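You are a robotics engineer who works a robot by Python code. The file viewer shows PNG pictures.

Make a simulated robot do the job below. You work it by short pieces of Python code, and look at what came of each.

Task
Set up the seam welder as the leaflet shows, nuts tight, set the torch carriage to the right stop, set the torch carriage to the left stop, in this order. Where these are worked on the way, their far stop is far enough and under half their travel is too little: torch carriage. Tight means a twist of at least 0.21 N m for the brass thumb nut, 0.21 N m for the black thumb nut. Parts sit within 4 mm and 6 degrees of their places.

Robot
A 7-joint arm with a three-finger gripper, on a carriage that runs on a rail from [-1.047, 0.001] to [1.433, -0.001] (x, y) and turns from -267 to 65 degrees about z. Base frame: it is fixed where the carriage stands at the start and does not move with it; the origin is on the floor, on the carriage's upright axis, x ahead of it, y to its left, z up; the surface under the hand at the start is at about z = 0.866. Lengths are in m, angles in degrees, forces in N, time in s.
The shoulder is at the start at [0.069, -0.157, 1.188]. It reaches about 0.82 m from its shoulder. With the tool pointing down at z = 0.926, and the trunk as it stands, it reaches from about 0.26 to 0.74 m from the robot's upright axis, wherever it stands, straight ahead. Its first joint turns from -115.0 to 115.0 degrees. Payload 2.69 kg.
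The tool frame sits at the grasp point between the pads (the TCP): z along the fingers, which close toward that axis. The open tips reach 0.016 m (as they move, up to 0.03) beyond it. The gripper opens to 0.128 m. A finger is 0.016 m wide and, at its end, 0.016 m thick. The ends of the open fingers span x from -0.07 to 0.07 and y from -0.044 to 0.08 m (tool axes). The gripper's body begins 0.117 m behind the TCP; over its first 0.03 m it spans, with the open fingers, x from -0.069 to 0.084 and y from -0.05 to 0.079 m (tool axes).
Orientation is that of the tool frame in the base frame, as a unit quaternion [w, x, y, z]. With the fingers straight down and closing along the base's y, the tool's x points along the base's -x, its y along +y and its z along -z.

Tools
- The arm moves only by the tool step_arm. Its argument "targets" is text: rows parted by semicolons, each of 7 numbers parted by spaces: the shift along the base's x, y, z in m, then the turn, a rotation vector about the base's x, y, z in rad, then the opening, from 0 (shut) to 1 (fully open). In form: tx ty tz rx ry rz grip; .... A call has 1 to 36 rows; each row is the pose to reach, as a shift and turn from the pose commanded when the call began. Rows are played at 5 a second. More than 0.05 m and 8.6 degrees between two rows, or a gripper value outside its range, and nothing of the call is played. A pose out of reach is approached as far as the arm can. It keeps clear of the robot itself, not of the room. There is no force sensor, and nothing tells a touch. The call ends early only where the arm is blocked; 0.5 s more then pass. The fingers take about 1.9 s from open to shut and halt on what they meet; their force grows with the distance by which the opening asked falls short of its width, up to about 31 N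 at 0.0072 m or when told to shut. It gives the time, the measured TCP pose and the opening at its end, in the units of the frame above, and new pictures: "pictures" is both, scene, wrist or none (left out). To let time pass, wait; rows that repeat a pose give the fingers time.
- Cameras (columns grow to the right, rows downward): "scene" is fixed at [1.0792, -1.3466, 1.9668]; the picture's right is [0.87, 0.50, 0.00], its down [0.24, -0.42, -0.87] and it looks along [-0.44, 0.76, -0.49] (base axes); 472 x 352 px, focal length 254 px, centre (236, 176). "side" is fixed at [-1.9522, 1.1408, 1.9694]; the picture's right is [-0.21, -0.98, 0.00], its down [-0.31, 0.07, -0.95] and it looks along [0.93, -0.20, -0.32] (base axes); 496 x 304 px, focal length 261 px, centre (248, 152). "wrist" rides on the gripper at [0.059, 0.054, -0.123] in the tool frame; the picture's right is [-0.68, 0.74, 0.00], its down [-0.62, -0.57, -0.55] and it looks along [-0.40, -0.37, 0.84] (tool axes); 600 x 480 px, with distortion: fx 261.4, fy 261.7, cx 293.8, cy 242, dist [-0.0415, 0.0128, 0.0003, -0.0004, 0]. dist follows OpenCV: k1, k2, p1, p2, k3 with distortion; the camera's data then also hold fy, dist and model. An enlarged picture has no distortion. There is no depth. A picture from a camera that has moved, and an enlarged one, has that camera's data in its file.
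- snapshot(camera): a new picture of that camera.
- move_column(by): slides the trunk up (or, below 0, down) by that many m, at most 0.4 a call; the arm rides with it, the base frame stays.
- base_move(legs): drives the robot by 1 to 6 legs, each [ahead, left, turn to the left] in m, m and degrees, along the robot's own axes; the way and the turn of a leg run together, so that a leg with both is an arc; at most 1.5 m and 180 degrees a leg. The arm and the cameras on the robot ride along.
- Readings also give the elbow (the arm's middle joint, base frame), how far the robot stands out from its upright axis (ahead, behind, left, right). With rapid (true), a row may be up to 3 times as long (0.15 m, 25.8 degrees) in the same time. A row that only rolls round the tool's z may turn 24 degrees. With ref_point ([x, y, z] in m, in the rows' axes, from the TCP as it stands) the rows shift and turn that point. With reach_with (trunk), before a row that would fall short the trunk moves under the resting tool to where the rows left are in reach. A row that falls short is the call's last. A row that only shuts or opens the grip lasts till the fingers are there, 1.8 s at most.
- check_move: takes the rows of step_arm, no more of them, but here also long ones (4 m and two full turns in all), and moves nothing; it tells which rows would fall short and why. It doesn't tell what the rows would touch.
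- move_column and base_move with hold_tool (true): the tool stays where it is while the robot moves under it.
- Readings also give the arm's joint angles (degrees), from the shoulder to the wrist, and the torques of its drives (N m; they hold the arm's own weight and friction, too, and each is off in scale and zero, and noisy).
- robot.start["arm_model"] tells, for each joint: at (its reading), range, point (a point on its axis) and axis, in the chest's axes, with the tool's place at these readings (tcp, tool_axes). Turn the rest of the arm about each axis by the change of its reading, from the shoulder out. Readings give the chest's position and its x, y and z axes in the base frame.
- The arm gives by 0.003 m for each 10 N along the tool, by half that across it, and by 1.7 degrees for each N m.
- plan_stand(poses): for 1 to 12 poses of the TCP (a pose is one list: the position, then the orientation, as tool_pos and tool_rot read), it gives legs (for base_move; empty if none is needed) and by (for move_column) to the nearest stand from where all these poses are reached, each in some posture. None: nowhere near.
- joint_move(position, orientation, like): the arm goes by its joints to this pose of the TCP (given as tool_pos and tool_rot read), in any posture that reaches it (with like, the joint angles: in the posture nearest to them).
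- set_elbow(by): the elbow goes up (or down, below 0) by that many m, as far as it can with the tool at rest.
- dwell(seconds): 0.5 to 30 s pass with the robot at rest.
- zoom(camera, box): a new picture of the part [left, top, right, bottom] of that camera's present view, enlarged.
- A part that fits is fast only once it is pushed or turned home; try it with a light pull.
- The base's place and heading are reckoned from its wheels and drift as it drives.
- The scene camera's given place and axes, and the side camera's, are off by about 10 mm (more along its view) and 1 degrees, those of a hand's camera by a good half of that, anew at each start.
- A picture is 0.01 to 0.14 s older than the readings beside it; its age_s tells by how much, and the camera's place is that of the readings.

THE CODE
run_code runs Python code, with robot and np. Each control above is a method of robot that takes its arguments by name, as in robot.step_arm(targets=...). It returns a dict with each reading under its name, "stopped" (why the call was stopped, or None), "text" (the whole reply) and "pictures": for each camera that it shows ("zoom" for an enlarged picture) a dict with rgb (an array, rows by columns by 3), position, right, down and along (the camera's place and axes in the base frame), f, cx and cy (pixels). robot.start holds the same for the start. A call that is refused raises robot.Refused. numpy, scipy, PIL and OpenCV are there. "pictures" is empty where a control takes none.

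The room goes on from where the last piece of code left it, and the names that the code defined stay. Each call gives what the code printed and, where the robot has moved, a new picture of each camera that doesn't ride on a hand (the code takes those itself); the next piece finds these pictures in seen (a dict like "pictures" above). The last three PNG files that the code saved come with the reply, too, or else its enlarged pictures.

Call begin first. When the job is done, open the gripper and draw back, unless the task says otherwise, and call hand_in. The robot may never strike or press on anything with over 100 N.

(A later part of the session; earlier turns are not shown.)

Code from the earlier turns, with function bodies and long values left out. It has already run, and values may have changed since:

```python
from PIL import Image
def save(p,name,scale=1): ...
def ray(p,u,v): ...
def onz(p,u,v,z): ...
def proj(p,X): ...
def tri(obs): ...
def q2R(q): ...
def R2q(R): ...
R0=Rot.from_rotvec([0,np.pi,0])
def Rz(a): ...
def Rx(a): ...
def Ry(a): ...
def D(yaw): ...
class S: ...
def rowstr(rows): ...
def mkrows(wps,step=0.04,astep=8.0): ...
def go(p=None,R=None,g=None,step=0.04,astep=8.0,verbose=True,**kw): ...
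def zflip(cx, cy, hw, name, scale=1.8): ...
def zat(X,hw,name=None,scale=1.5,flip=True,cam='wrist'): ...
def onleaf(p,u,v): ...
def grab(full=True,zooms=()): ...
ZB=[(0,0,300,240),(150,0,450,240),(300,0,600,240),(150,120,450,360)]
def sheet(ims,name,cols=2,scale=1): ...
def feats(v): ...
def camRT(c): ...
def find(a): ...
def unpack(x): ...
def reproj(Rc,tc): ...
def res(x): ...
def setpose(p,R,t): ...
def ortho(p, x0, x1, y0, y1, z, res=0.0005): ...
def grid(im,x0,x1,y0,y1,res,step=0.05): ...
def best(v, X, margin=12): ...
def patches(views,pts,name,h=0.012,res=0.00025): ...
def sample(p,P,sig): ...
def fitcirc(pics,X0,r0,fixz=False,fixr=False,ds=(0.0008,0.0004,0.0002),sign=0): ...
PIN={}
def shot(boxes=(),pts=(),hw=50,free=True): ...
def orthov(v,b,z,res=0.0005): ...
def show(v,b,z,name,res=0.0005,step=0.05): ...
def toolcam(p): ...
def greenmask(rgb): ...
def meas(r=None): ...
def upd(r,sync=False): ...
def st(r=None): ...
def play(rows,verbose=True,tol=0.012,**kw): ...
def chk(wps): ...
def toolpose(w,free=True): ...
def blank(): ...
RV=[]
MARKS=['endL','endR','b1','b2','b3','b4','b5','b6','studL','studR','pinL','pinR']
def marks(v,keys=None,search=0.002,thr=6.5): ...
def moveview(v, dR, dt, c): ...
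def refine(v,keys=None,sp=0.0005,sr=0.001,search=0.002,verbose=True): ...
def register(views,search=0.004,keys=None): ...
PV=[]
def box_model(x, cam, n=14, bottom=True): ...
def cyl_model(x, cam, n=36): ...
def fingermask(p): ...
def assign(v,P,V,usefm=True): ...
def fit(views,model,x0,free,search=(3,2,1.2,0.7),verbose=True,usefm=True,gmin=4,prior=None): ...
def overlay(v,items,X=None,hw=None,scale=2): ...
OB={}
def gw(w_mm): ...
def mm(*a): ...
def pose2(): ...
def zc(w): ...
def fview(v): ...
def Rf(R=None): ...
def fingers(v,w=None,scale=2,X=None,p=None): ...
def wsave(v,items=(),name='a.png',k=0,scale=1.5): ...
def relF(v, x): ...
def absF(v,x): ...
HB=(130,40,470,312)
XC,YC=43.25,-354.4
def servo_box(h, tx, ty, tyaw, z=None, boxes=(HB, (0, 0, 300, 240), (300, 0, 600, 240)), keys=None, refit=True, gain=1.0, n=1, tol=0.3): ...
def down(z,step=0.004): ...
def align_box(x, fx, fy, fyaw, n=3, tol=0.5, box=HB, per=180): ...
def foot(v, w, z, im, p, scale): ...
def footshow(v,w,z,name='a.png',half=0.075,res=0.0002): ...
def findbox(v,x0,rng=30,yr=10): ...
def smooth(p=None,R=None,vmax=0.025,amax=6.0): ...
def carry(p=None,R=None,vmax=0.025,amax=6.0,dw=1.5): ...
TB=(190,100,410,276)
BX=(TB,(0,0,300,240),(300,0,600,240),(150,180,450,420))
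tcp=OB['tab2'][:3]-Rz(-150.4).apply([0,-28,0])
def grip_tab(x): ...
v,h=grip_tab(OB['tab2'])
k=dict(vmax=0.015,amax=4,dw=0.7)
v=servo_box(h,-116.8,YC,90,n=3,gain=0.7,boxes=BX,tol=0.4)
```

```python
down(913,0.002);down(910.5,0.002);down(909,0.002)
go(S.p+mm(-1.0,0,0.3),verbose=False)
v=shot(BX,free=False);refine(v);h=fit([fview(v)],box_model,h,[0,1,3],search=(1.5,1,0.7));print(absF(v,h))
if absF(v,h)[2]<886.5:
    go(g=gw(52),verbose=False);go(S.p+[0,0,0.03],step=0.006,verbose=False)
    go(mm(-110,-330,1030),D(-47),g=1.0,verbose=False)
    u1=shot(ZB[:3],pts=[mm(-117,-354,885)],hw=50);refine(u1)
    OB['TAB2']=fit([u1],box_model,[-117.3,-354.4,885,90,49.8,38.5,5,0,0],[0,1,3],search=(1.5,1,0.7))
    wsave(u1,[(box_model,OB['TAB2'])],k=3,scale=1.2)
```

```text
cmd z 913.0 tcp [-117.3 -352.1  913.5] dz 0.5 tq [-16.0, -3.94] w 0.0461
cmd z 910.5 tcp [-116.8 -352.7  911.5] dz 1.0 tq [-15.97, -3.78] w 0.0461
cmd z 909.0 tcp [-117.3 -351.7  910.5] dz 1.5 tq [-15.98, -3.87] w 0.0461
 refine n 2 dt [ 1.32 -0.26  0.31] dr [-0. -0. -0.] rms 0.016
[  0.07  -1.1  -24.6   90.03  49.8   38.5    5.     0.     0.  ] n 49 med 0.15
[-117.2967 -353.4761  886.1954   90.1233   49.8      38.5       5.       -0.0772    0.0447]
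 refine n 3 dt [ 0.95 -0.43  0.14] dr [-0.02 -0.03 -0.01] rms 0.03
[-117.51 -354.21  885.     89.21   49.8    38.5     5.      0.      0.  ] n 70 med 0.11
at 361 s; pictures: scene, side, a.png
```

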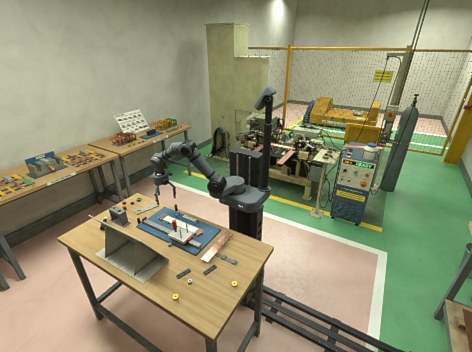

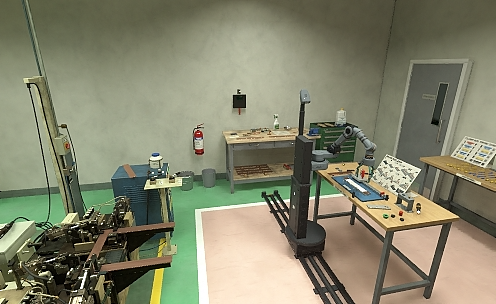

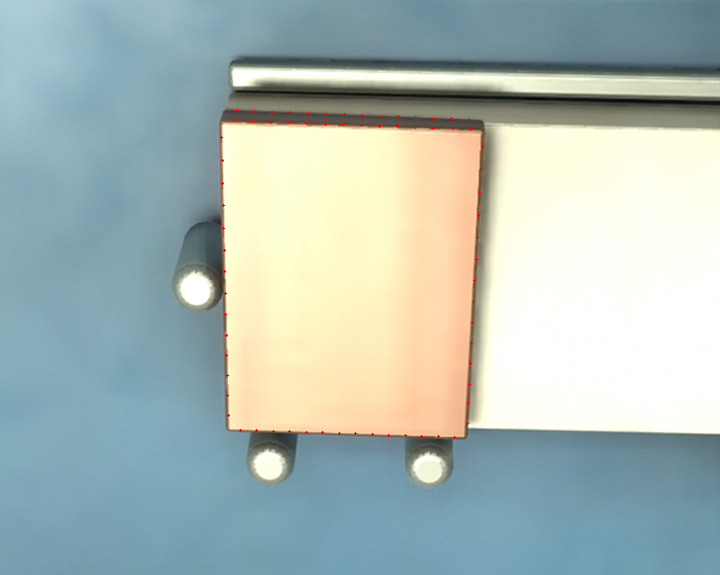

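```python
OB['strip'][6]=5
go(mm(150,-330,1050),D(-90),verbose=False)
go(mm(361,-386,1030),verbose=False)
ZB5=ZB+[(150,240,450,480)]
u=shot(ZB5);OB['strip']=fit([u]+PV[:4],box_model,OB['strip'],[0,1,2,3,4,5],search=(2,1,0.7))
go(mm(360.5,-386,912),g=gw(86),verbose=False)
def align_box2(x,fx,fy,fyaw,n=3,tol=0.5,boxes=ZB5,per=180,gain=0.8):
    for it in range(n):
        v=shot(boxes);x[:]=fit([v],box_model,x,[0,1,3],search=(3,2,1,0.7),verbose=False)
        Rw=v['Rt']*R0.inv();yaw=Rw.as_euler('ZYX',degrees=True)[0];dy=(x[3]-fyaw-yaw+per/2)%per-per/2
        d=(x[:3]-Rz(yaw+dy).apply([fx,fy,0]))/1000-v['tt'];d[2]=0
        print('part',np.round(x[[0,1,3]],2),'d',np.round(d[:2]*1000,2),round(dy,2))
        if np.linalg.norm(d)*1000<tol and abs(dy)<0.4: break
        go(S.p+d*gain,Rz(dy*gain)*S.R,verbose=False)
    return v
v=align_box2(OB['strip'],0,11.7,0,tol=0.8)
down(885.8)
go(S.p+Rf().apply(mm(0,0.5,0)),g=gw(76),verbose=False)
go(g=gw(58))
v=shot(ZB5);h=fit([fview(v)],box_model,np.r_[0,11.3,OB['strip'][2]-v['tt'][2]*1000,180,OB['strip'][4:]],[0,1,3],search=(3,2,1,0.7))
carry(np.r_[S.p[:2],0.905],vmax=0.005);st()
v=shot(ZB5);h2=fit([fview(v)],box_model,h,[0,1,3,8],search=(3,2,1,0.7))
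Image.fromarray(overlay(fview(v),[(box_model,h2)])).save('a.png')
```

```text
[ 372.46 -386.2   867.16   90.03  280.41   49.28    5.      0.      0.  ] n 317 med 0.19
part [ 372.72 -386.67   89.97] d [-0.99 -1.2 ] 0.03
part [ 372.42 -386.14   89.95] d [0.29 0.83] 0.02
part [ 372.69 -386.43   90.08] d [0.39 0.08] 0.16
cmd z 885.8 tcp [ 360.2 -386.4  887.1] dz 1.3 tq [-11.62, -1.26] w 0.0856
t 370.2 pos [ 360.2 -386.   885.5] err [-0.2  0.3 -0.3] rerr [-0.1 -0.1 -0.1] w 0.0717 J [-64  80  35 136  -2  11 -20]
[ -0.22  11.05 -18.7  180.04 280.41  49.28   5.     0.     0.  ] n 33 med 0.06
t 372.0 pos [ 361.4 -386.2  906.1] err [1.  0.1 1.1] rerr [ 0.2  0.2 -0.2] w 0.0717 J [-63  79  31 136  -4  15 -20]
[ -1.03  11.03 -18.7  180.18 280.41  49.28   5.     0.     0.32] n 33 med 0.08
at 372 s; pictures: scene, side, a.png
```

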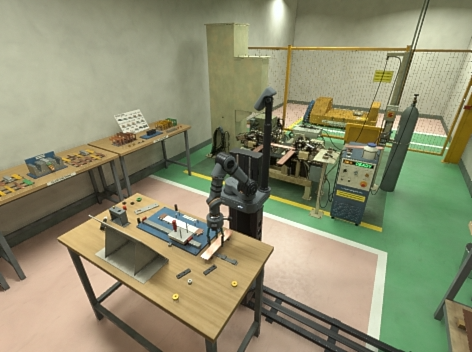

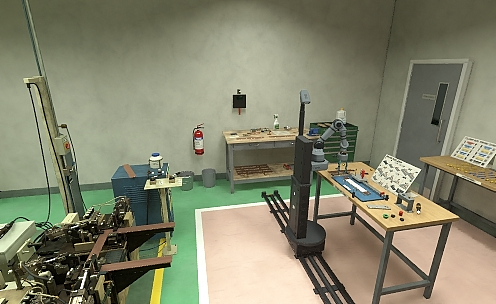

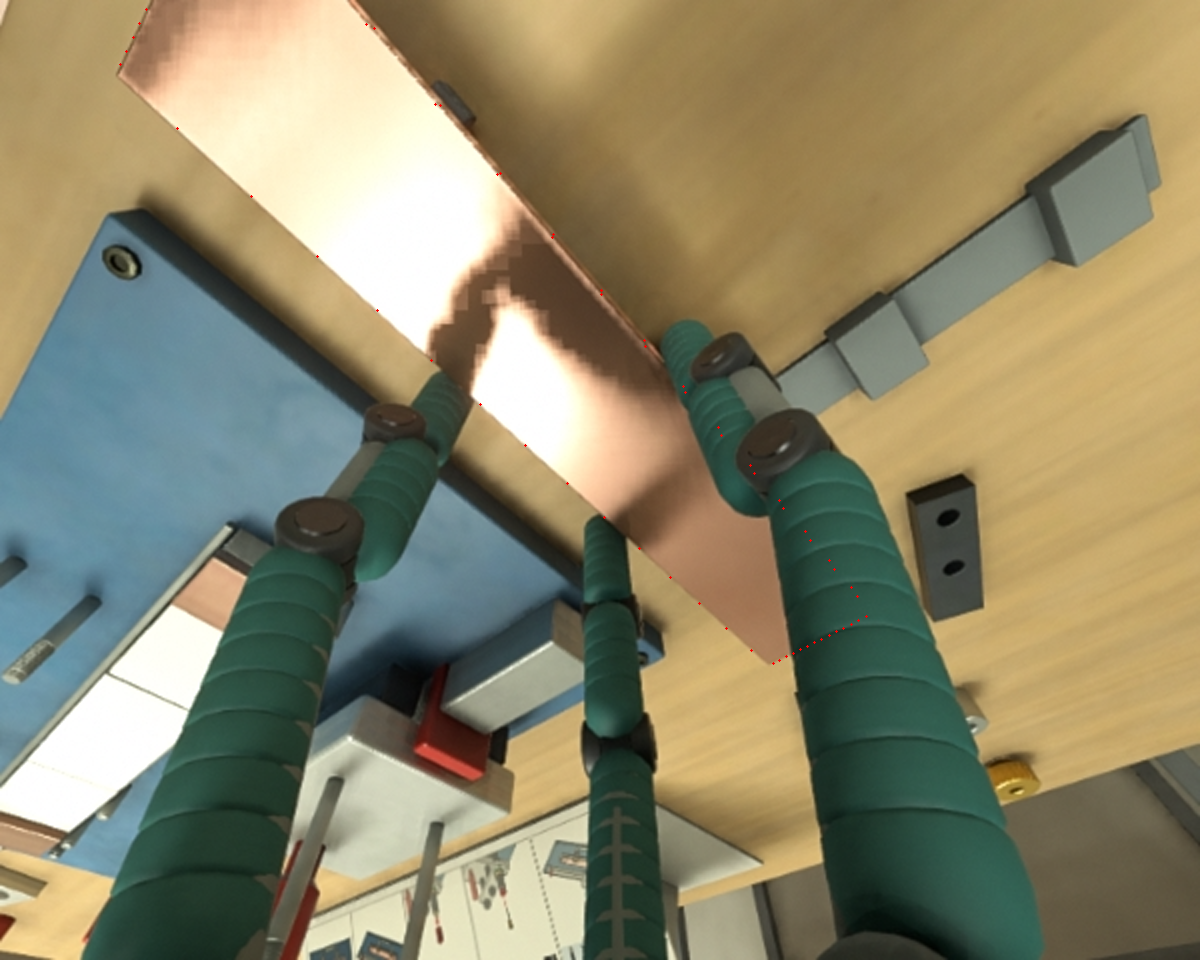

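```python
k=dict(vmax=0.015,amax=3,dw=0.7)
carry(mm(375,-390,950),**k);carry(mm(390,-390,952),D(-180),**k);carry(mm(370,-343,955),**k);carry(mm(200,-343,955),**k);carry(mm(43,-343,955),**k);st()
carry(mm(42.5,-343.5,917),vmax=0.008,dw=0.7);st()
BS=[(0,0,200,160),(0,0,300,240),(150,0,450,240),(150,120,450,360),(300,240,500,400)]
v=shot(BS);refine(v);h=fit([fview(v)],box_model,h2,[0,1,3,8],search=(2,1,0.7));print(absF(v,h))
v=servo_box(h,43.2,YC,0,n=3,gain=0.7,boxes=BS,tol=0.4)
sheet([wsave(v,[(box_model,absF(v,h))],None,k_,1.1) for k_ in (0,4)],'a.png')
```

```text
t 392.6 pos [  41.9 -342.8  956. ] err [-1.1  0.2  1. ] rerr [ 0.   0.1 -0.1] w 0.0717 J [-31  96  33 107 -12  46  12]
t 394.7 pos [  42.6 -343.6  918.9] err [ 0.1 -0.1  1.9] rerr [-0.1  0.1 -0.1] w 0.0717 J [-32  97  39 108 -10  39  14]
 refine n 1 dt [0.16 0.38 0.06] dr [ 0.   -0.    0.01] rms 0.009
[ -0.32  11.1  -18.7  180.17 280.41  49.28   5.     0.     0.08] n 33 med 0.08
[  43.3019 -353.3191  899.5368    0.0295  280.4096   49.2834    5.       -0.0262    0.151 ]
obj [  43.3  -353.32  899.54    0.03   -0.03    0.15] d [-0.1  -1.08 -0.03] tcp z 918.2 h [ -0.32  11.1  180.18]
obj [  43.52 -354.04  898.79    0.05    0.08    0.18] d [-0.32 -0.36 -0.05] tcp z 917.5 h [ -0.33  11.1  180.18]
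obj [  43.3  -354.22  899.34    0.05    0.06    0.21] d [-0.1  -0.18 -0.05] tcp z 918.1 h [ -0.32  11.11 180.18]
at 396 s; pictures: scene, side, a.png
```

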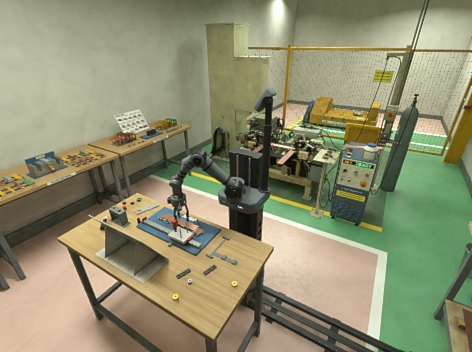

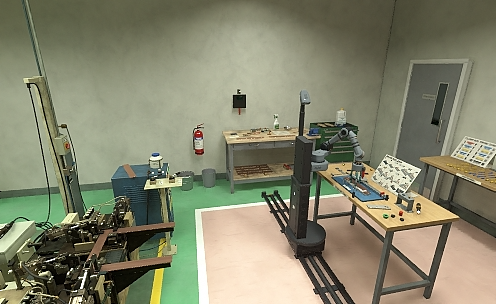

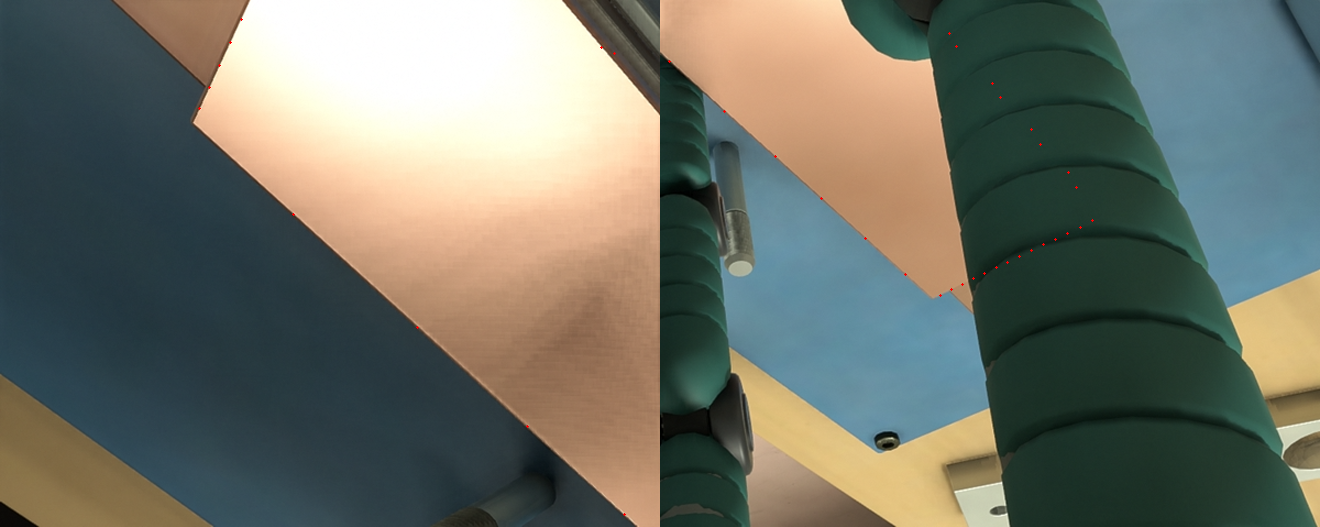

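```python
down(909.5,0.003)
v=servo_box(h,43.2,YC,0,n=2,gain=0.6,boxes=BS,tol=0.4)
down(906.5,0.002);down(904,0.002);down(902.5,0.002)
v=shot(BS,free=False);refine(v);h2=fit([fview(v)],box_model,h,[0,1,3,8],search=(2,1,0.7));print(absF(v,h2))
sheet([wsave(v,[],None,k_,1.1) for k_ in (0,4)],'a.png')
```

```text
cmd z 909.5 tcp [  43.2 -343.   910.3] dz 0.8 tq [-16.89, -3.97] w 0.0717
obj [  43.25 -354.76  891.38    0.05   -0.06    0.32] d [-0.05  0.36 -0.05] tcp z 910.1 h [ -0.34  11.12 180.19]
cmd z 906.5 tcp [  43.  -344.4  908.7] dz 2.2 tq [-15.51, -4.21] w 0.0717
cmd z 904.0 tcp [  43.  -344.4  908.6] dz 4.6 tq [-13.37, -3.31] w 0.0717
cmd z 902.5 tcp [  42.8 -344.3  908.6] dz 6.1 tq [-11.42, -2.57] w 0.0717
 refine n 2 dt [ 0.23  0.38 -0.22] dr [-0.  0. -0.] rms 0.017
[ -0.31  11.1  -18.7  180.18 280.41  49.28   5.     0.     0.06] n 34 med 0.07
[  43.344  -354.8927  889.5896    0.0292  280.4096   49.2834    5.        0.2929    0.0381]
at 398 s; pictures: scene, side, a.png
```

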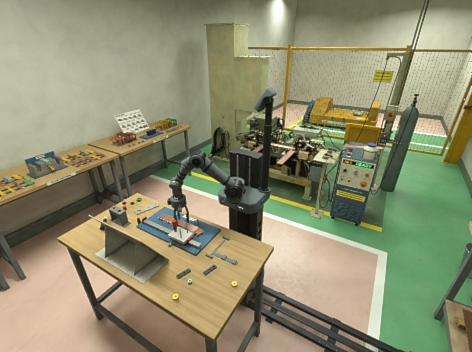

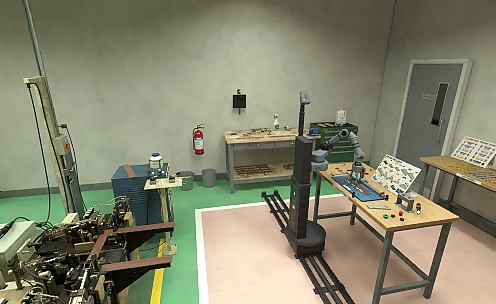

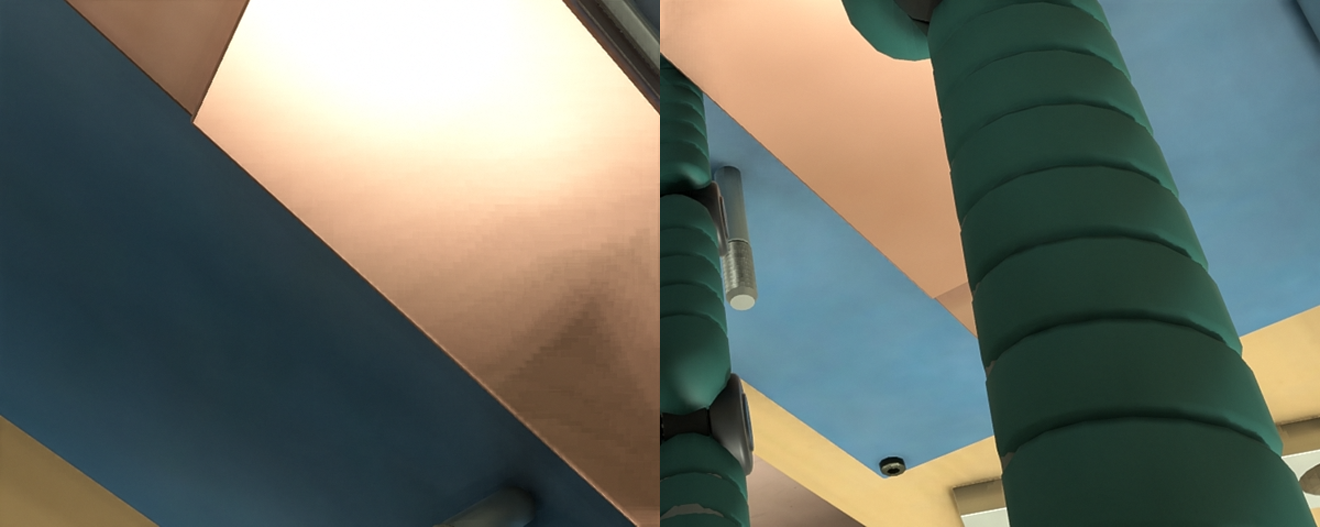

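```python
down(907,0.003)
for i in range(5):
    go(S.p+mm(0,0.4,0),verbose=False)
    v=shot(BS[1:4],free=False);refine(v,verbose=False);a=absF(v,h);print(np.round(a[[0,1,2,3,7,8]],2),S.last['joint torques'][2])
    if v['tt'][2]<0.9076: break
wsave(v,[],k=2,scale=1.5)
```

```text
cmd z 907.0 tcp [  42.9 -344.   908.7] dz 1.7 tq [-15.48, -3.59] w 0.0717
[  43.32 -354.87  889.99    0.04    0.12    0.07] -14.87
[  43.5  -354.15  890.1    -0.07    0.      0.09] -15.25
[  43.62 -353.77  889.57   -0.04   -0.01   -0.04] -15.43
[  43.61 -353.77  889.59   -0.04   -0.01   -0.03] -15.26
[  43.63 -353.73  889.62   -0.03   -0.01   -0.04] -14.92
at 400 s; pictures: scene, side, a.png
```

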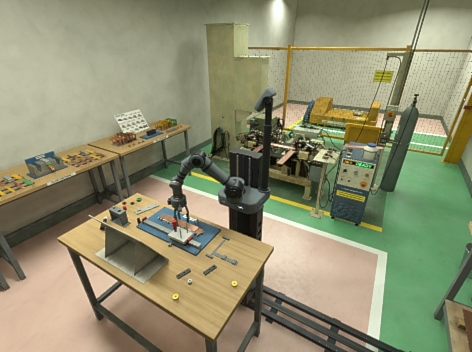

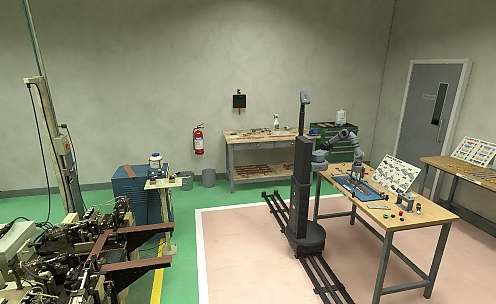

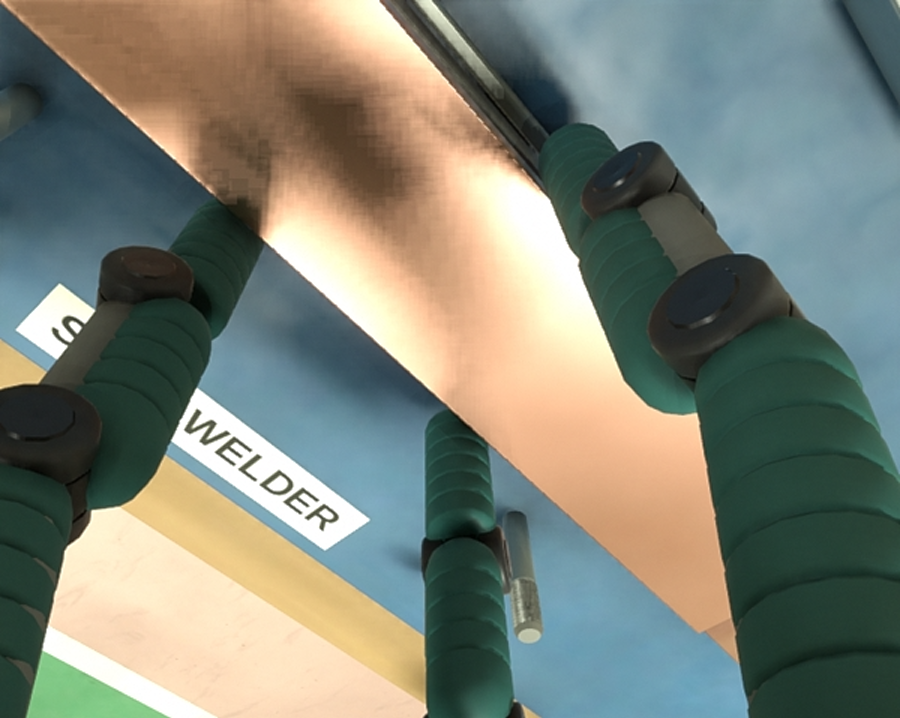

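```python
go(S.p+mm(0,-1.0,2.0),verbose=False)
v=servo_box(h,43.2,-354.4,0,n=3,gain=0.6,boxes=BS,tol=0.35)
down(907.5,0.002)
go(g=gw(71.3));
v=shot(BS,free=False);refine(v);x_=fit([v],box_model,np.r_[43.2,-354.4,887,0,OB['strip'][4:]],[0,1,2,3],search=(3,2,1,0.7))
go(g=gw(77))
v=shot(BS,free=False);refine(v);x_=fit([v],box_model,np.r_[43.2,-354.4,885,0,OB['strip'][4:]],[0,1,2,3],search=(3,2,1,0.7))
go(S.p+[0,0,0.04],step=0.008,verbose=False)
go(mm(60,-330,1060),D(-180),g=1.0,verbose=False)
u1=shot(ZB[:3],pts=[mm(-98,-354,885)],hw=50);refine(u1)
go(mm(110,-300,1060),D(-47),verbose=False)
u2=shot(ZB[:3],pts=[mm(184,-354,885),mm(-98,-354,885)],hw=50);refine(u2)
OB['STRIP']=fit([u1,u2],box_model,np.r_[43.2,-354.4,885,0,OB['strip'][4:]],[0,1,2,3,8],search=(2,1,0.7))
b=(-0.16,0.25,-0.40,-0.26)
Image.fromarray(grid(orthov(u2,b,0.885,0.0003),*b,0.0003,0.02)).save('a.png')
sheet([u2['Z'][3]['rgb'],u2['Z'][4]['rgb']],'b.png')
```

```text
obj [  43.28 -353.43  890.8    -0.05    0.13    0.16] d [-0.08 -0.97  0.05] tcp z 909.5 h [ -0.33  11.11 180.18]
obj [  43.32 -353.8   890.9     0.04    0.13    0.17] d [-0.12 -0.6  -0.04] tcp z 909.6 h [ -0.33  11.1  180.18]
obj [  42.91 -354.91  890.41    0.04   -0.03    0.17] d [ 0.29  0.51 -0.04] tcp z 909.1 h [ -0.34  11.13 180.19]
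cmd z 907.5 tcp [  42.4 -344.2  908.6] dz 1.1 tq [-16.13, -3.99] w 0.0717
t 403.4 pos [  42.6 -345.   909.2] err [ 0.3 -0.9  1.7] rerr [ 0.3  0.1 -0.1] w 0.072 J [-32  96  40 107 -10  38  15]
 refine n 1 dt [ 0.32 -0.12  0.03] dr [-0. -0.  0.] rms 0.008
[  42.15 -354.79  887.09    0.07  280.41   49.28    5.      0.      0.  ] n 33 med 0.08
t 404.0 pos [  42.5 -345.   909.2] err [ 0.2 -0.9  1.7] rerr [ 0.2 -0.   0.1] w 0.0767 J [-32  96  40 107 -10  38  15]
 refine n 1 dt [ 0.22 -0.18  0.01] dr [-0. -0. -0.] rms 0.006
[  42.57 -354.65  886.37    0.13  280.41   49.28    5.      0.      0.  ] n 39 med 0.05
 refine n 8 dt [ 0.26 -0.    1.28] dr [-0.02  0.04 -0.01] rms 0.032
 refine n 10 dt [-0.05  0.28  0.11] dr [ 0.04 -0.1   0.02] rms 0.058
[  42.22 -355.02  885.72    0.29  280.41   49.28    5.      0.     -0.54] n 111 med 0.11
at 410 s; pictures: scene, side, a.png, b.png
```

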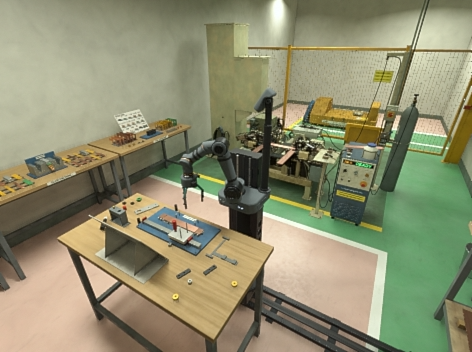

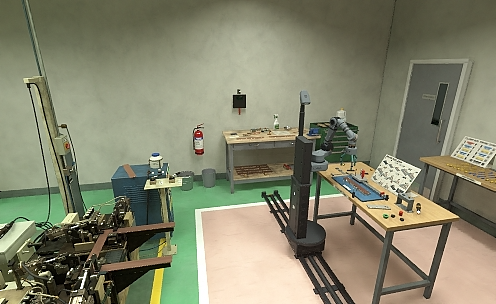

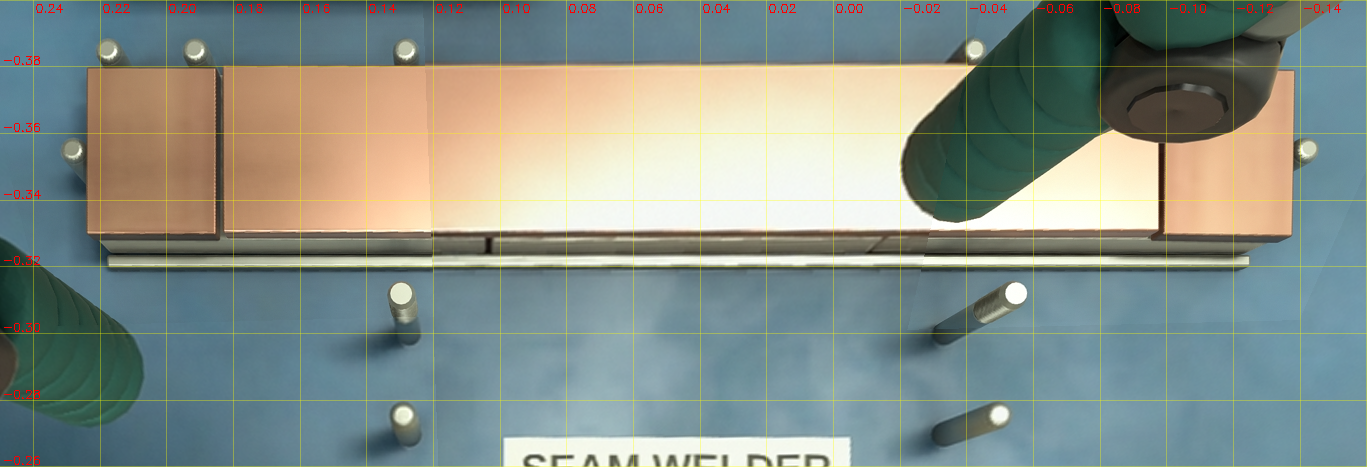

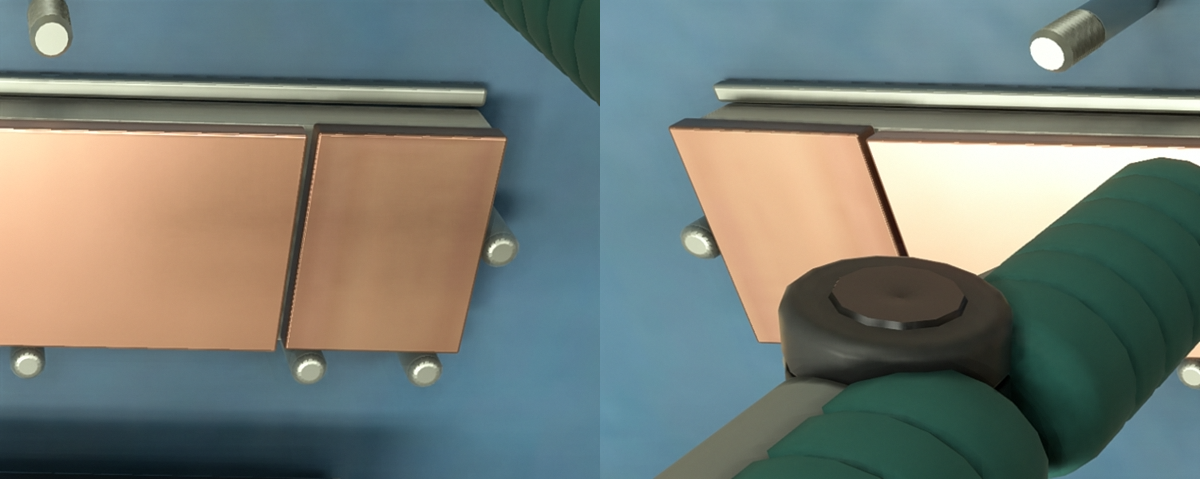

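```python
CV=[]
P_=dict(sp1=mm(396,-674,869),sp2=mm(110,-527,869),n1=mm(393,-773,870),n2=mm(600,-565,870))
for p,R,ks in [(mm(110,-540,1060),D(-180),['sp2']),(mm(130,-550,1050),D(-100),['sp2']),(mm(340,-620,1030),D(-47),['sp1','n1']),(mm(400,-690,960),D(-47),['sp1','n1']),(mm(430,-660,960),D(-137),['sp1']),(mm(560,-560,980),D(-100),['n2']),(mm(560,-560,960),D(10),['n2'])]:
    if p[0]>0.3 and S.p[0]<0.2: go(mm(200,-520,1070),verbose=False);go(mm(320,-560,1060),verbose=False)
    go(p,R,verbose=False);CV.append(shot(ZB[:3],pts=[P_[k] for k in ks],hw=40))
sheet([CV[0]['Z'][3]['rgb'],CV[3]['Z'][3]['rgb'],CV[3]['Z'][4]['rgb'],CV[6]['Z'][3]['rgb']],'a.png',scale=0.9)
```

```text
at 430 s; pictures: scene, side, a.png
```

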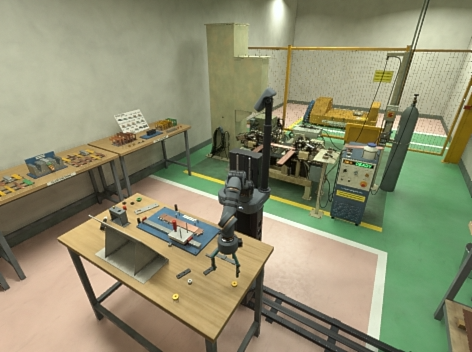

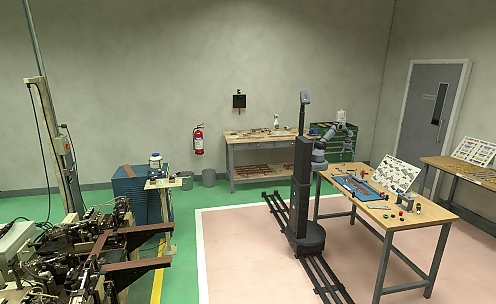

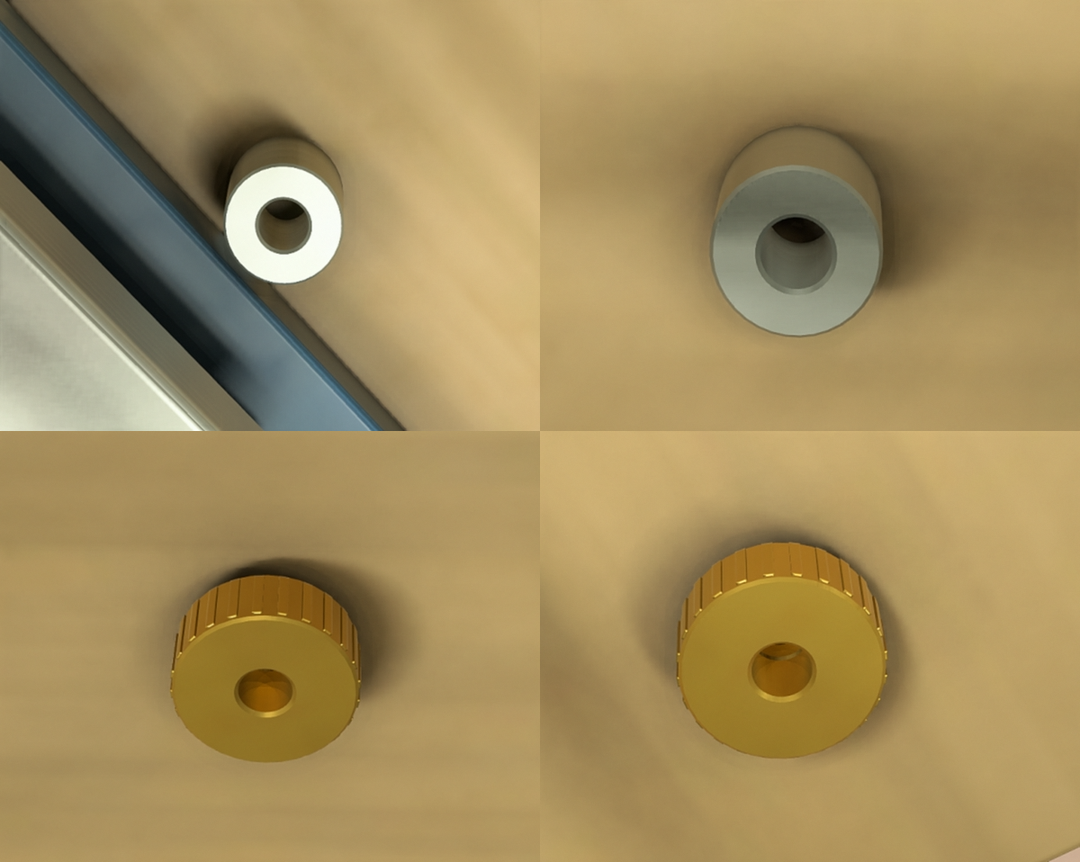

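```python
def px(v,k,u,w_,s=0.9,ox=0,oy=0): return (v['Z'][k],(u-ox)/s,(w_-oy)/s)
for k,(o,z0) in dict(sp2=(px(CV[0],3,283,225),869),sp1=(px(CV[3],3,796,253,ox=540),869),n1=(px(CV[3],4,265,691,oy=431),870),n2=(px(CV[6],3,782,669,ox=540,oy=431),870)).items():
    X=onz(*o,z0/1000)*1000;r_=11 if k[0]=='s' else 15
    vs_=CV+PV+(RV if k=='sp2' else [])
    x_=fit(vs_,cyl_model,[X[0],X[1],z0,r_,17 if k[0]=='s' else 12,4.9 if k[0]=='s' else 4.6,0,0],[0,1,2],search=(3,2,1.2),verbose=False)
    print(k,end=' ');OB[k]=fit(vs_,cyl_model,x_,[0,1,2,3,4,5],search=(1.2,0.8,0.5))
sheet([wsave(CV[i],[(cyl_model,OB[k])],None,j,0.8) for i,j,k in [(0,3,'sp2'),(4,3,'sp1'),(3,4,'n1'),(5,3,'n2')]],'a.png')
```

```text
sp2 [ 107.54 -528.36  869.91   10.49   20.11    4.86    0.      0.  ] n 1006 med 0.31
sp1 [ 394.45 -678.33  870.34   10.77   19.5     4.62    0.      0.  ] n 943 med 0.21
n1 [ 392.05 -784.48  866.36   15.23   10.12    4.2     0.      0.  ] n 557 med 0.25
n2 [ 602.96 -570.8   866.89   15.09   10.66    4.44    0.      0.  ] n 854 med 0.20
at 430 s; pictures: a.png
```

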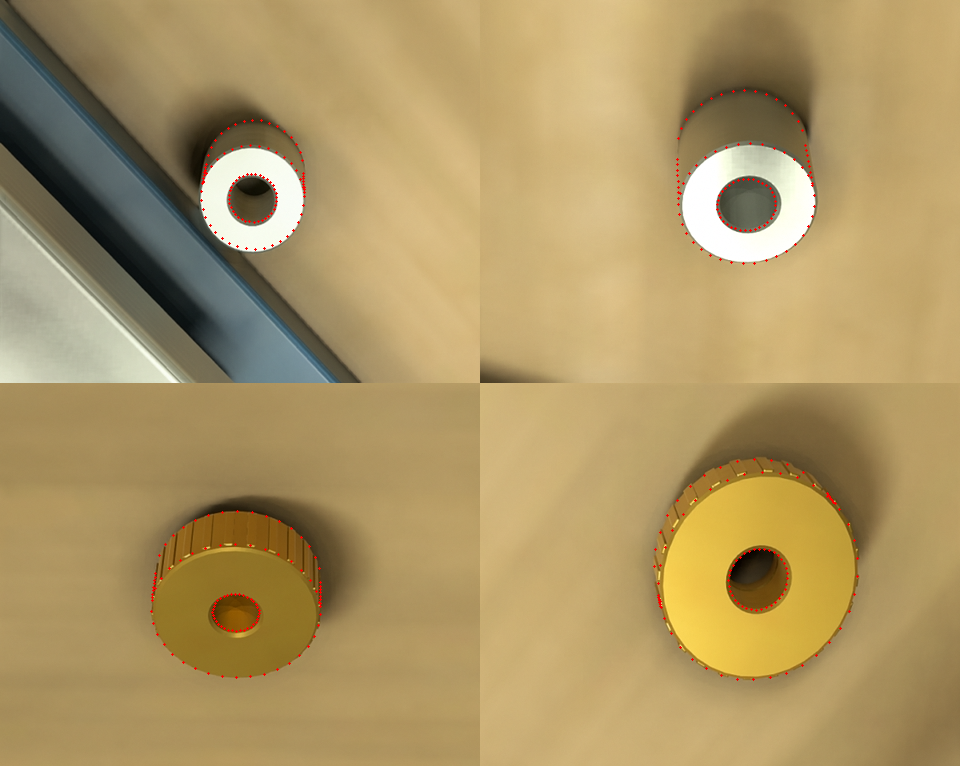

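```python
CB=(240,130,360,226)
def align_cyl(x,fx=0,fy=0,n=3,tol=0.6,gain=0.8,hw=55):
    for it in range(n):
        v=shot(pts=[x[:3]/1000],hw=hw);x[:]=fit([v],cyl_model,x,[0,1],search=(3,2,1,0.6),verbose=False)
        d=(x[:3]-(v['Rt']*R0.inv()).apply([fx,fy,0]))/1000-v['tt'];d[2]=0
        print('part',np.round(x[:2],2),'d',np.round(d[:2]*1000,2))
        if np.linalg.norm(d)*1000<tol: break
        go(S.p+d*gain,verbose=False)
    return v
def pick_cyl(x,psi,ztcp,wopen,zhov=None,squeeze=9):
    dia=2*x[3]
    go(mm(x[0],x[1],zhov or x[2]+29.5+12),D(psi),g=gw(wopen),verbose=False)
    align_cyl(x)
    down(ztcp,0.006)
    go(g=gw(dia+3.2),verbose=False);go(g=gw(max(0,dia-squeeze)))
    v=shot([CB],free=False);h=x.copy();h[:3]=[0,0,x[2]-v['tt'][2]*1000]
    h=fit([fview(v)],cyl_model,h,[0,1],search=(2,1,0.6))
    return v,h
def absC(v,h): return (v['Rt']*R0.inv()).apply(h[:3])+v['tt']*1000
def servo_pt(hp,tx,ty,n=3,gain=0.7,tol=0.3,boxes=ZB,keys=None,free=True):
    # bring the point hp (frame F, mm) over (tx,ty)
    for it in range(n):
        v=shot(boxes,free=free);m=refine(v,keys,verbose=(it==0));a=absC(v,hp);d=np.array([tx-a[0],ty-a[1],0])
        print('pt',np.round(a,2),'d',np.round(d[:2],2),'tilt',np.round(np.degrees((v['Rt']*R0.inv()).apply([0,0,1])[:2]),2))
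        if np.linalg.norm(d)<tol: break
        go(S.p+d*gain/1000,verbose=False)
    return v
for k in ('sp1','sp2'): OB[k][2:6]=[870,10.8,18.5,4.8]
go(mm(420,-660,960),D(-120),g=gw(40),verbose=False)
v,h=pick_cyl(OB['sp1'],-120,886.5,36)
carry(np.r_[S.p[:2],0.95]);v=shot([CB]);h=fit([fview(v)],cyl_model,h,[0,1],search=(2,1,0.6))
wsave(fview(v),[(cyl_model,h)],scale=1)
chk([(mm(330,-380,970),D(-120)),(mm(128,-300,970),D(-120)),(mm(128,-272.5,945),D(-120)),(mm(128,-272.5,900),D(-120))])
```

```text
part [ 394.68 -678.74] d [-1.17 -0.13]
part [ 394.43 -678.03] d [-0.41  0.09]
cmd z 886.5 tcp [ 394.6 -677.8  886.6] dz 0.1 tq [-18.75, -4.37] w 0.0364
t 438.4 pos [ 394.3 -678.2  886.9] err [0.8 0.3 0.4] rerr [-0.2  0.  -0. ] w 0.0211 J [-43  43  68  50 -20  73   9]
[ -0.59   0.42 -16.54  10.8   18.5    4.8    0.     0.  ] n 62 med 0.05
[ -0.64   0.45 -16.54  10.8   18.5    4.8    0.     0.  ] n 61 med 0.16
every row is in reach
at 440 s; pictures: scene, side, a.png
```

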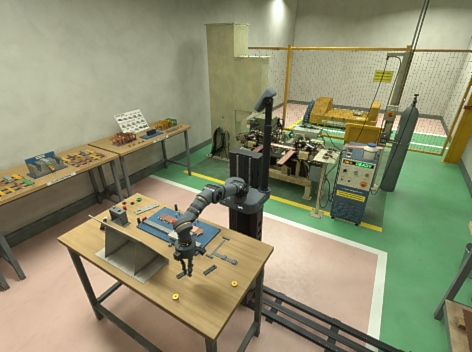

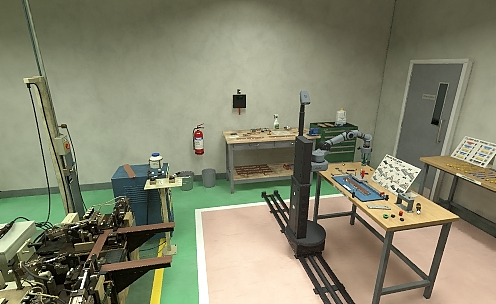

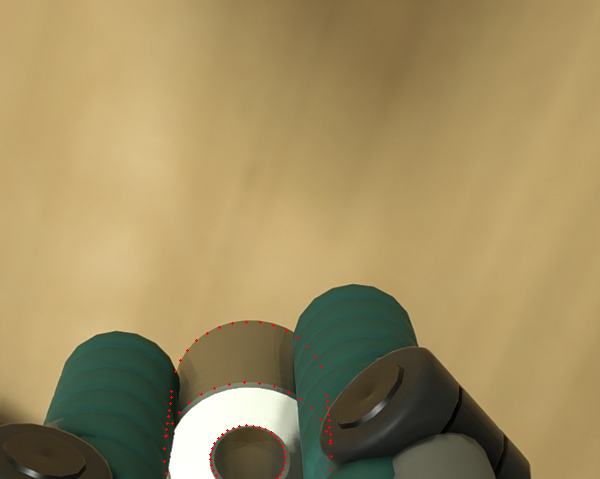

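```python
CB=(237,160,357,256)
hp=np.array([-0.2,0.15,-35.5])
carry(mm(340,-400,975),vmax=0.03);carry(mm(128,-290,975),vmax=0.03);carry(mm(127,-273,945));st()
v=servo_pt(hp,*(PIN['pinL'][:2]*1000))
wsave(v,[(cyl_model,np.r_[PIN['pinL'][:3]*1000,2.6,30,0,0,0])],k=3,scale=1.3)
```

```text
t 447.1 pos [ 128.1 -273.2  946.7] err [ 1.1 -0.2  1.7] rerr [-0.2  0.   0.1] w 0.0211 J [-52 120  28 121  -9  36 -48]
 refine n 7 dt [-0.03 -0.68  0.46] dr [0.04 0.03 0.05] rms 0.055
pt [ 127.87 -273.07  911.39] d [0.16 0.54] tilt [0.08 0.11]
pt [ 127.98 -272.93  911.08] d [0.05 0.4 ] tilt [0.06 0.1 ]
pt [ 127.58 -272.34  910.88] d [ 0.45 -0.19] tilt [0.12 0.08]
at 449 s; pictures: scene, side, a.png
```

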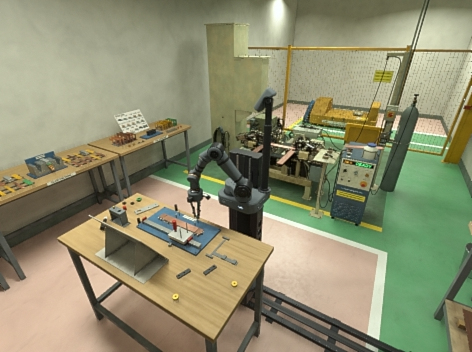

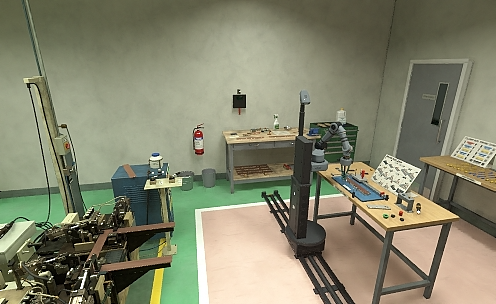

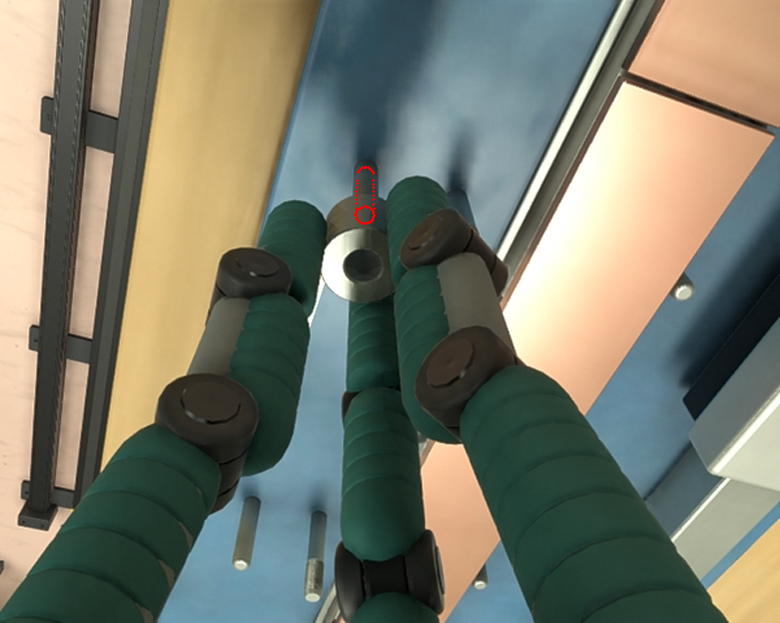

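```python
def insert(zs,lim=2.6,step=0.003):
    for z in zs:
        r=go(np.r_[S.p[:2],z/1000],step=step,verbose=False);R,t=pose2();dz=t[2]*1000-z
        print('  z %.1f'%z,'xy',np.round(t[:2]*1000,1),'dz %.1f'%dz,'tq',r['joint torques'][2],'w',r['gripper_width'])
        if dz>lim: return False,t[2]*1000
    return True,t[2]*1000
ok,z=insert([938,934,931,927,920,912,905,902,900.5])
if z<904.5:
    go(S.p+mm(0,0,1),verbose=False);go(g=gw(29),verbose=False);go(S.p+mm(0,0,45),step=0.01)
    v=shot([CB]);wsave(v,[],scale=1)
```

```text
z 938.0 xy [ 128.5 -272.1] dz 0.6 tq -12.34 w 0.0211
  z 934.0 xy [ 127.6 -272.4] dz 1.2 tq -12.45 w 0.0211
  z 931.0 xy [ 128.6 -272.2] dz 0.5 tq -12.55 w 0.0211
  z 927.0 xy [ 128.9 -272.6] dz 0.6 tq -12.46 w 0.0211
  z 920.0 xy [ 127.3 -272.2] dz 1.3 tq -12.41 w 0.0211
  z 912.0 xy [ 127.4 -271.9] dz 1.4 tq -12.7 w 0.0211
  z 905.0 xy [ 127.2 -272.3] dz 1.3 tq -12.9 w 0.0211
  z 902.0 xy [ 127.7 -272.2] dz 1.0 tq -12.76 w 0.0211
  z 900.5 xy [ 127.6 -272.3] dz 2.4 tq -11.1 w 0.0211
t 457.5 pos [ 128.  -272.4  947.4] err [0.5 0.1 0.9] rerr [-0.1  0.2  0.2] w 0.0293 J [-52 119  27 122  -9  36 -48]
at 457 s; pictures: scene, side, a.png
```

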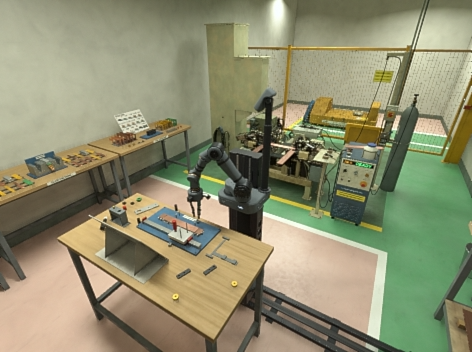

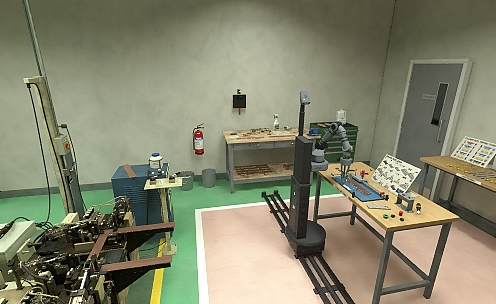

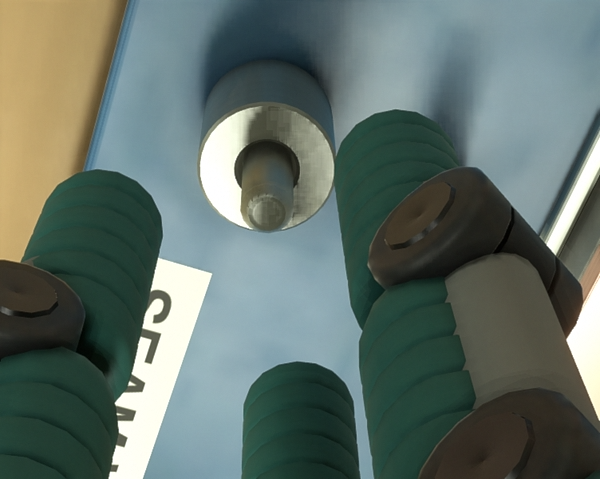

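```python
MARKS.remove('pinL')
go(mm(128,-300,1070),verbose=False)
go(mm(107.5,-540,1070),D(-180),g=gw(36),verbose=False)
go(mm(107.5,-540,960),verbose=False)
go(mm(107.5,-540,912),step=0.01)
x=OB['sp2'].copy();x[2]=869.3
v=align_cyl(x,0,-11)
down(900);down(892);down(886)
go(g=gw(23.5))
v=shot([CB]);im1=wsave(v,[],None,scale=1)
go(S.p+mm(0,-15,0),step=0.003)
go(g=gw(37),verbose=False)
x[1]-=15
go(S.p+mm(0,8,0),step=0.004,verbose=False)
v=shot([CB]);x=fit([v],cyl_model,x,[0,1],search=(4,3,2,1,0.6));sheet([im1,wsave(v,[(cyl_model,x)],None,scale=1)],'a.png')
```

```text
t 463.1 pos [ 108.3 -540.7  913.2] err [ 0.8 -0.7  1.2] rerr [-0. -0. -0.] w 0.036 J [-40  77  54  74 -16  61  35]
part [ 108.17 -527.82] d [-0.56  0.52]
part [ 107.94 -527.91] d [-0.95  0.22]
part [ 107.5  -528.13] d [-0.46 -0.43]
cmd z 900.0 tcp [ 107.5 -539.3  902.1] dz 2.1 tq [-17.39, -4.21] w 0.036
cmd z 892.0 tcp [ 107.6 -539.2  892.3] dz 0.3 tq [-17.55, -4.33] w 0.036
cmd z 886.0 tcp [ 107.1 -538.8  886.5] dz 0.5 tq [-17.34, -4.35] w 0.036
t 467.7 pos [ 106.9 -539.4  886.6] err [1.  0.3 0.6] rerr [-0.1  0.1  0.1] w 0.0264 J [-40  78  57  74 -15  57  36]
t 469.2 pos [ 105.1 -553.   886.8] err [-0.9  1.7  0.8] rerr [0.  0.1 0.1] w 0.0268 J [-38  74  58  71 -16  60  36]
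[ 106.66 -541.83  869.3    10.8    18.5     4.8     0.      0.  ] n 98 med 0.13
at 470 s; pictures: scene, side, a.png
```

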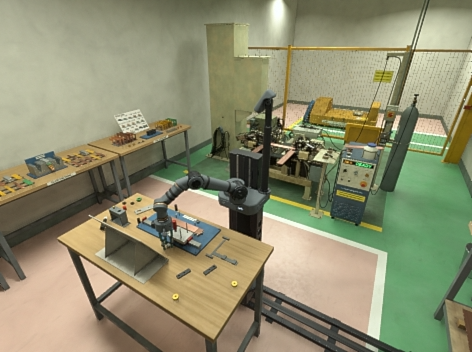

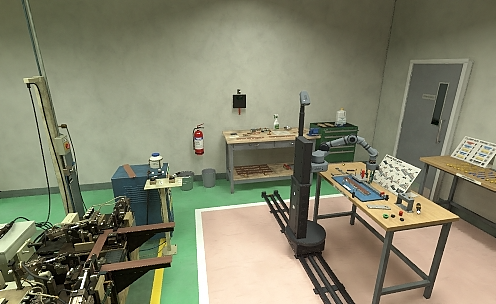

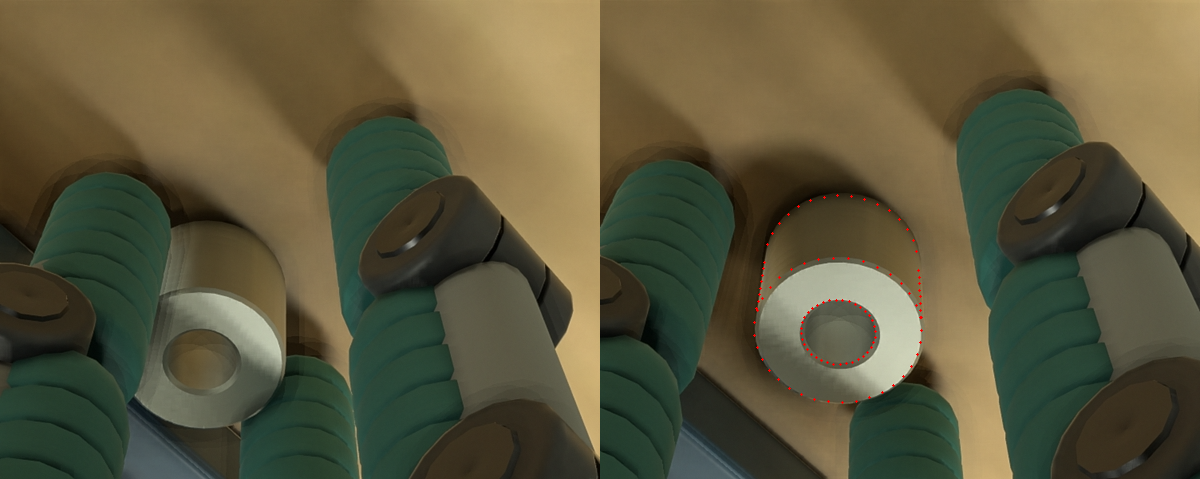

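```python
align_cyl(x)
go(g=gw(25),verbose=False);go(g=gw(12.6))
v=shot([CB],free=False);h=fit([fview(v)],cyl_model,np.r_[0,0,869.3-v['tt'][2]*1000,x[3:]],[0,1],search=(2,1,0.6))
hp=np.array([-0.2,0.15,851.5-v['tt'][2]*1000]);print(hp)
carry(np.r_[S.p[:2],0.96],vmax=0.015);carry(np.r_[S.p[:2],1.075]);carry(mm(-42,-330,1060),D(-120),vmax=0.03);carry(mm(-42,-273,945));st()
v=servo_pt(hp,*(PIN['pinR'][:2]*1000))
ok,z=insert([938,934,931,927,920,912,905,902,900.5])
if z<904.5:
    go(S.p+mm(0,0,1),verbose=False);go(g=gw(29),verbose=False);go(S.p+mm(0,0,45),step=0.01)
v=shot([CB]);wsave(v,[],scale=1)
```

```text
part [ 106.67 -541.87] d [0.23 4.11]
part [ 106.21 -542.19] d [-0.31  0.48]
t 472.8 pos [ 106.3 -543.1  886.2] err [0.2 0.3 0.2] rerr [-0.1  0.1 -0.3] w 0.0213 J [-39  77  57  73 -16  58  36]
[ -0.03   0.44 -17.26  10.8   18.5    4.8    0.     0.  ] n 60 med 0.22
[ -0.2      0.15   -35.0603]
t 482.3 pos [ -40.8 -272.4  945.5] err [1.2 0.6 0.5] rerr [ 0.1 -0.1 -0.3] w 0.0213 J [-18  98  38  99 -13  51 -64]
 refine n 1 dt [ 0.43 -0.88  0.32] dr [-0.02 -0.01  0.01] rms 0.019
pt [ -40.52 -272.73  910.65] d [-1.15  0.18] tilt [-0.05  0.02]
pt [ -41.98 -272.14  910.87] d [ 0.31 -0.4 ] tilt [-0.13 -0.06]
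pt [ -41.95 -272.19  910.92] d [ 0.28 -0.36] tilt [-0.11 -0.06]
  z 938.0 xy [ -41.4 -272.8] dz 0.5 tq -14.87 w 0.0213
  z 934.0 xy [ -42.4 -273.2] dz 0.6 tq -14.89 w 0.0213
  z 931.0 xy [ -42.2 -271.7] dz 1.0 tq -14.86 w 0.0213
  z 927.0 xy [ -42.1 -272.9] dz 0.4 tq -14.46 w 0.0213
  z 920.0 xy [ -42.6 -273.5] dz 1.0 tq -15.04 w 0.0213
  z 912.0 xy [ -41.8 -273.2] dz 0.6 tq -15.13 w 0.0213
  z 905.0 xy [ -42.1 -272.3] dz 1.4 tq -14.97 w 0.0213
  z 902.0 xy [ -42.1 -272.4] dz 4.2 tq -12.89 w 0.0213
at 490 s; pictures: scene, side, a.png
```

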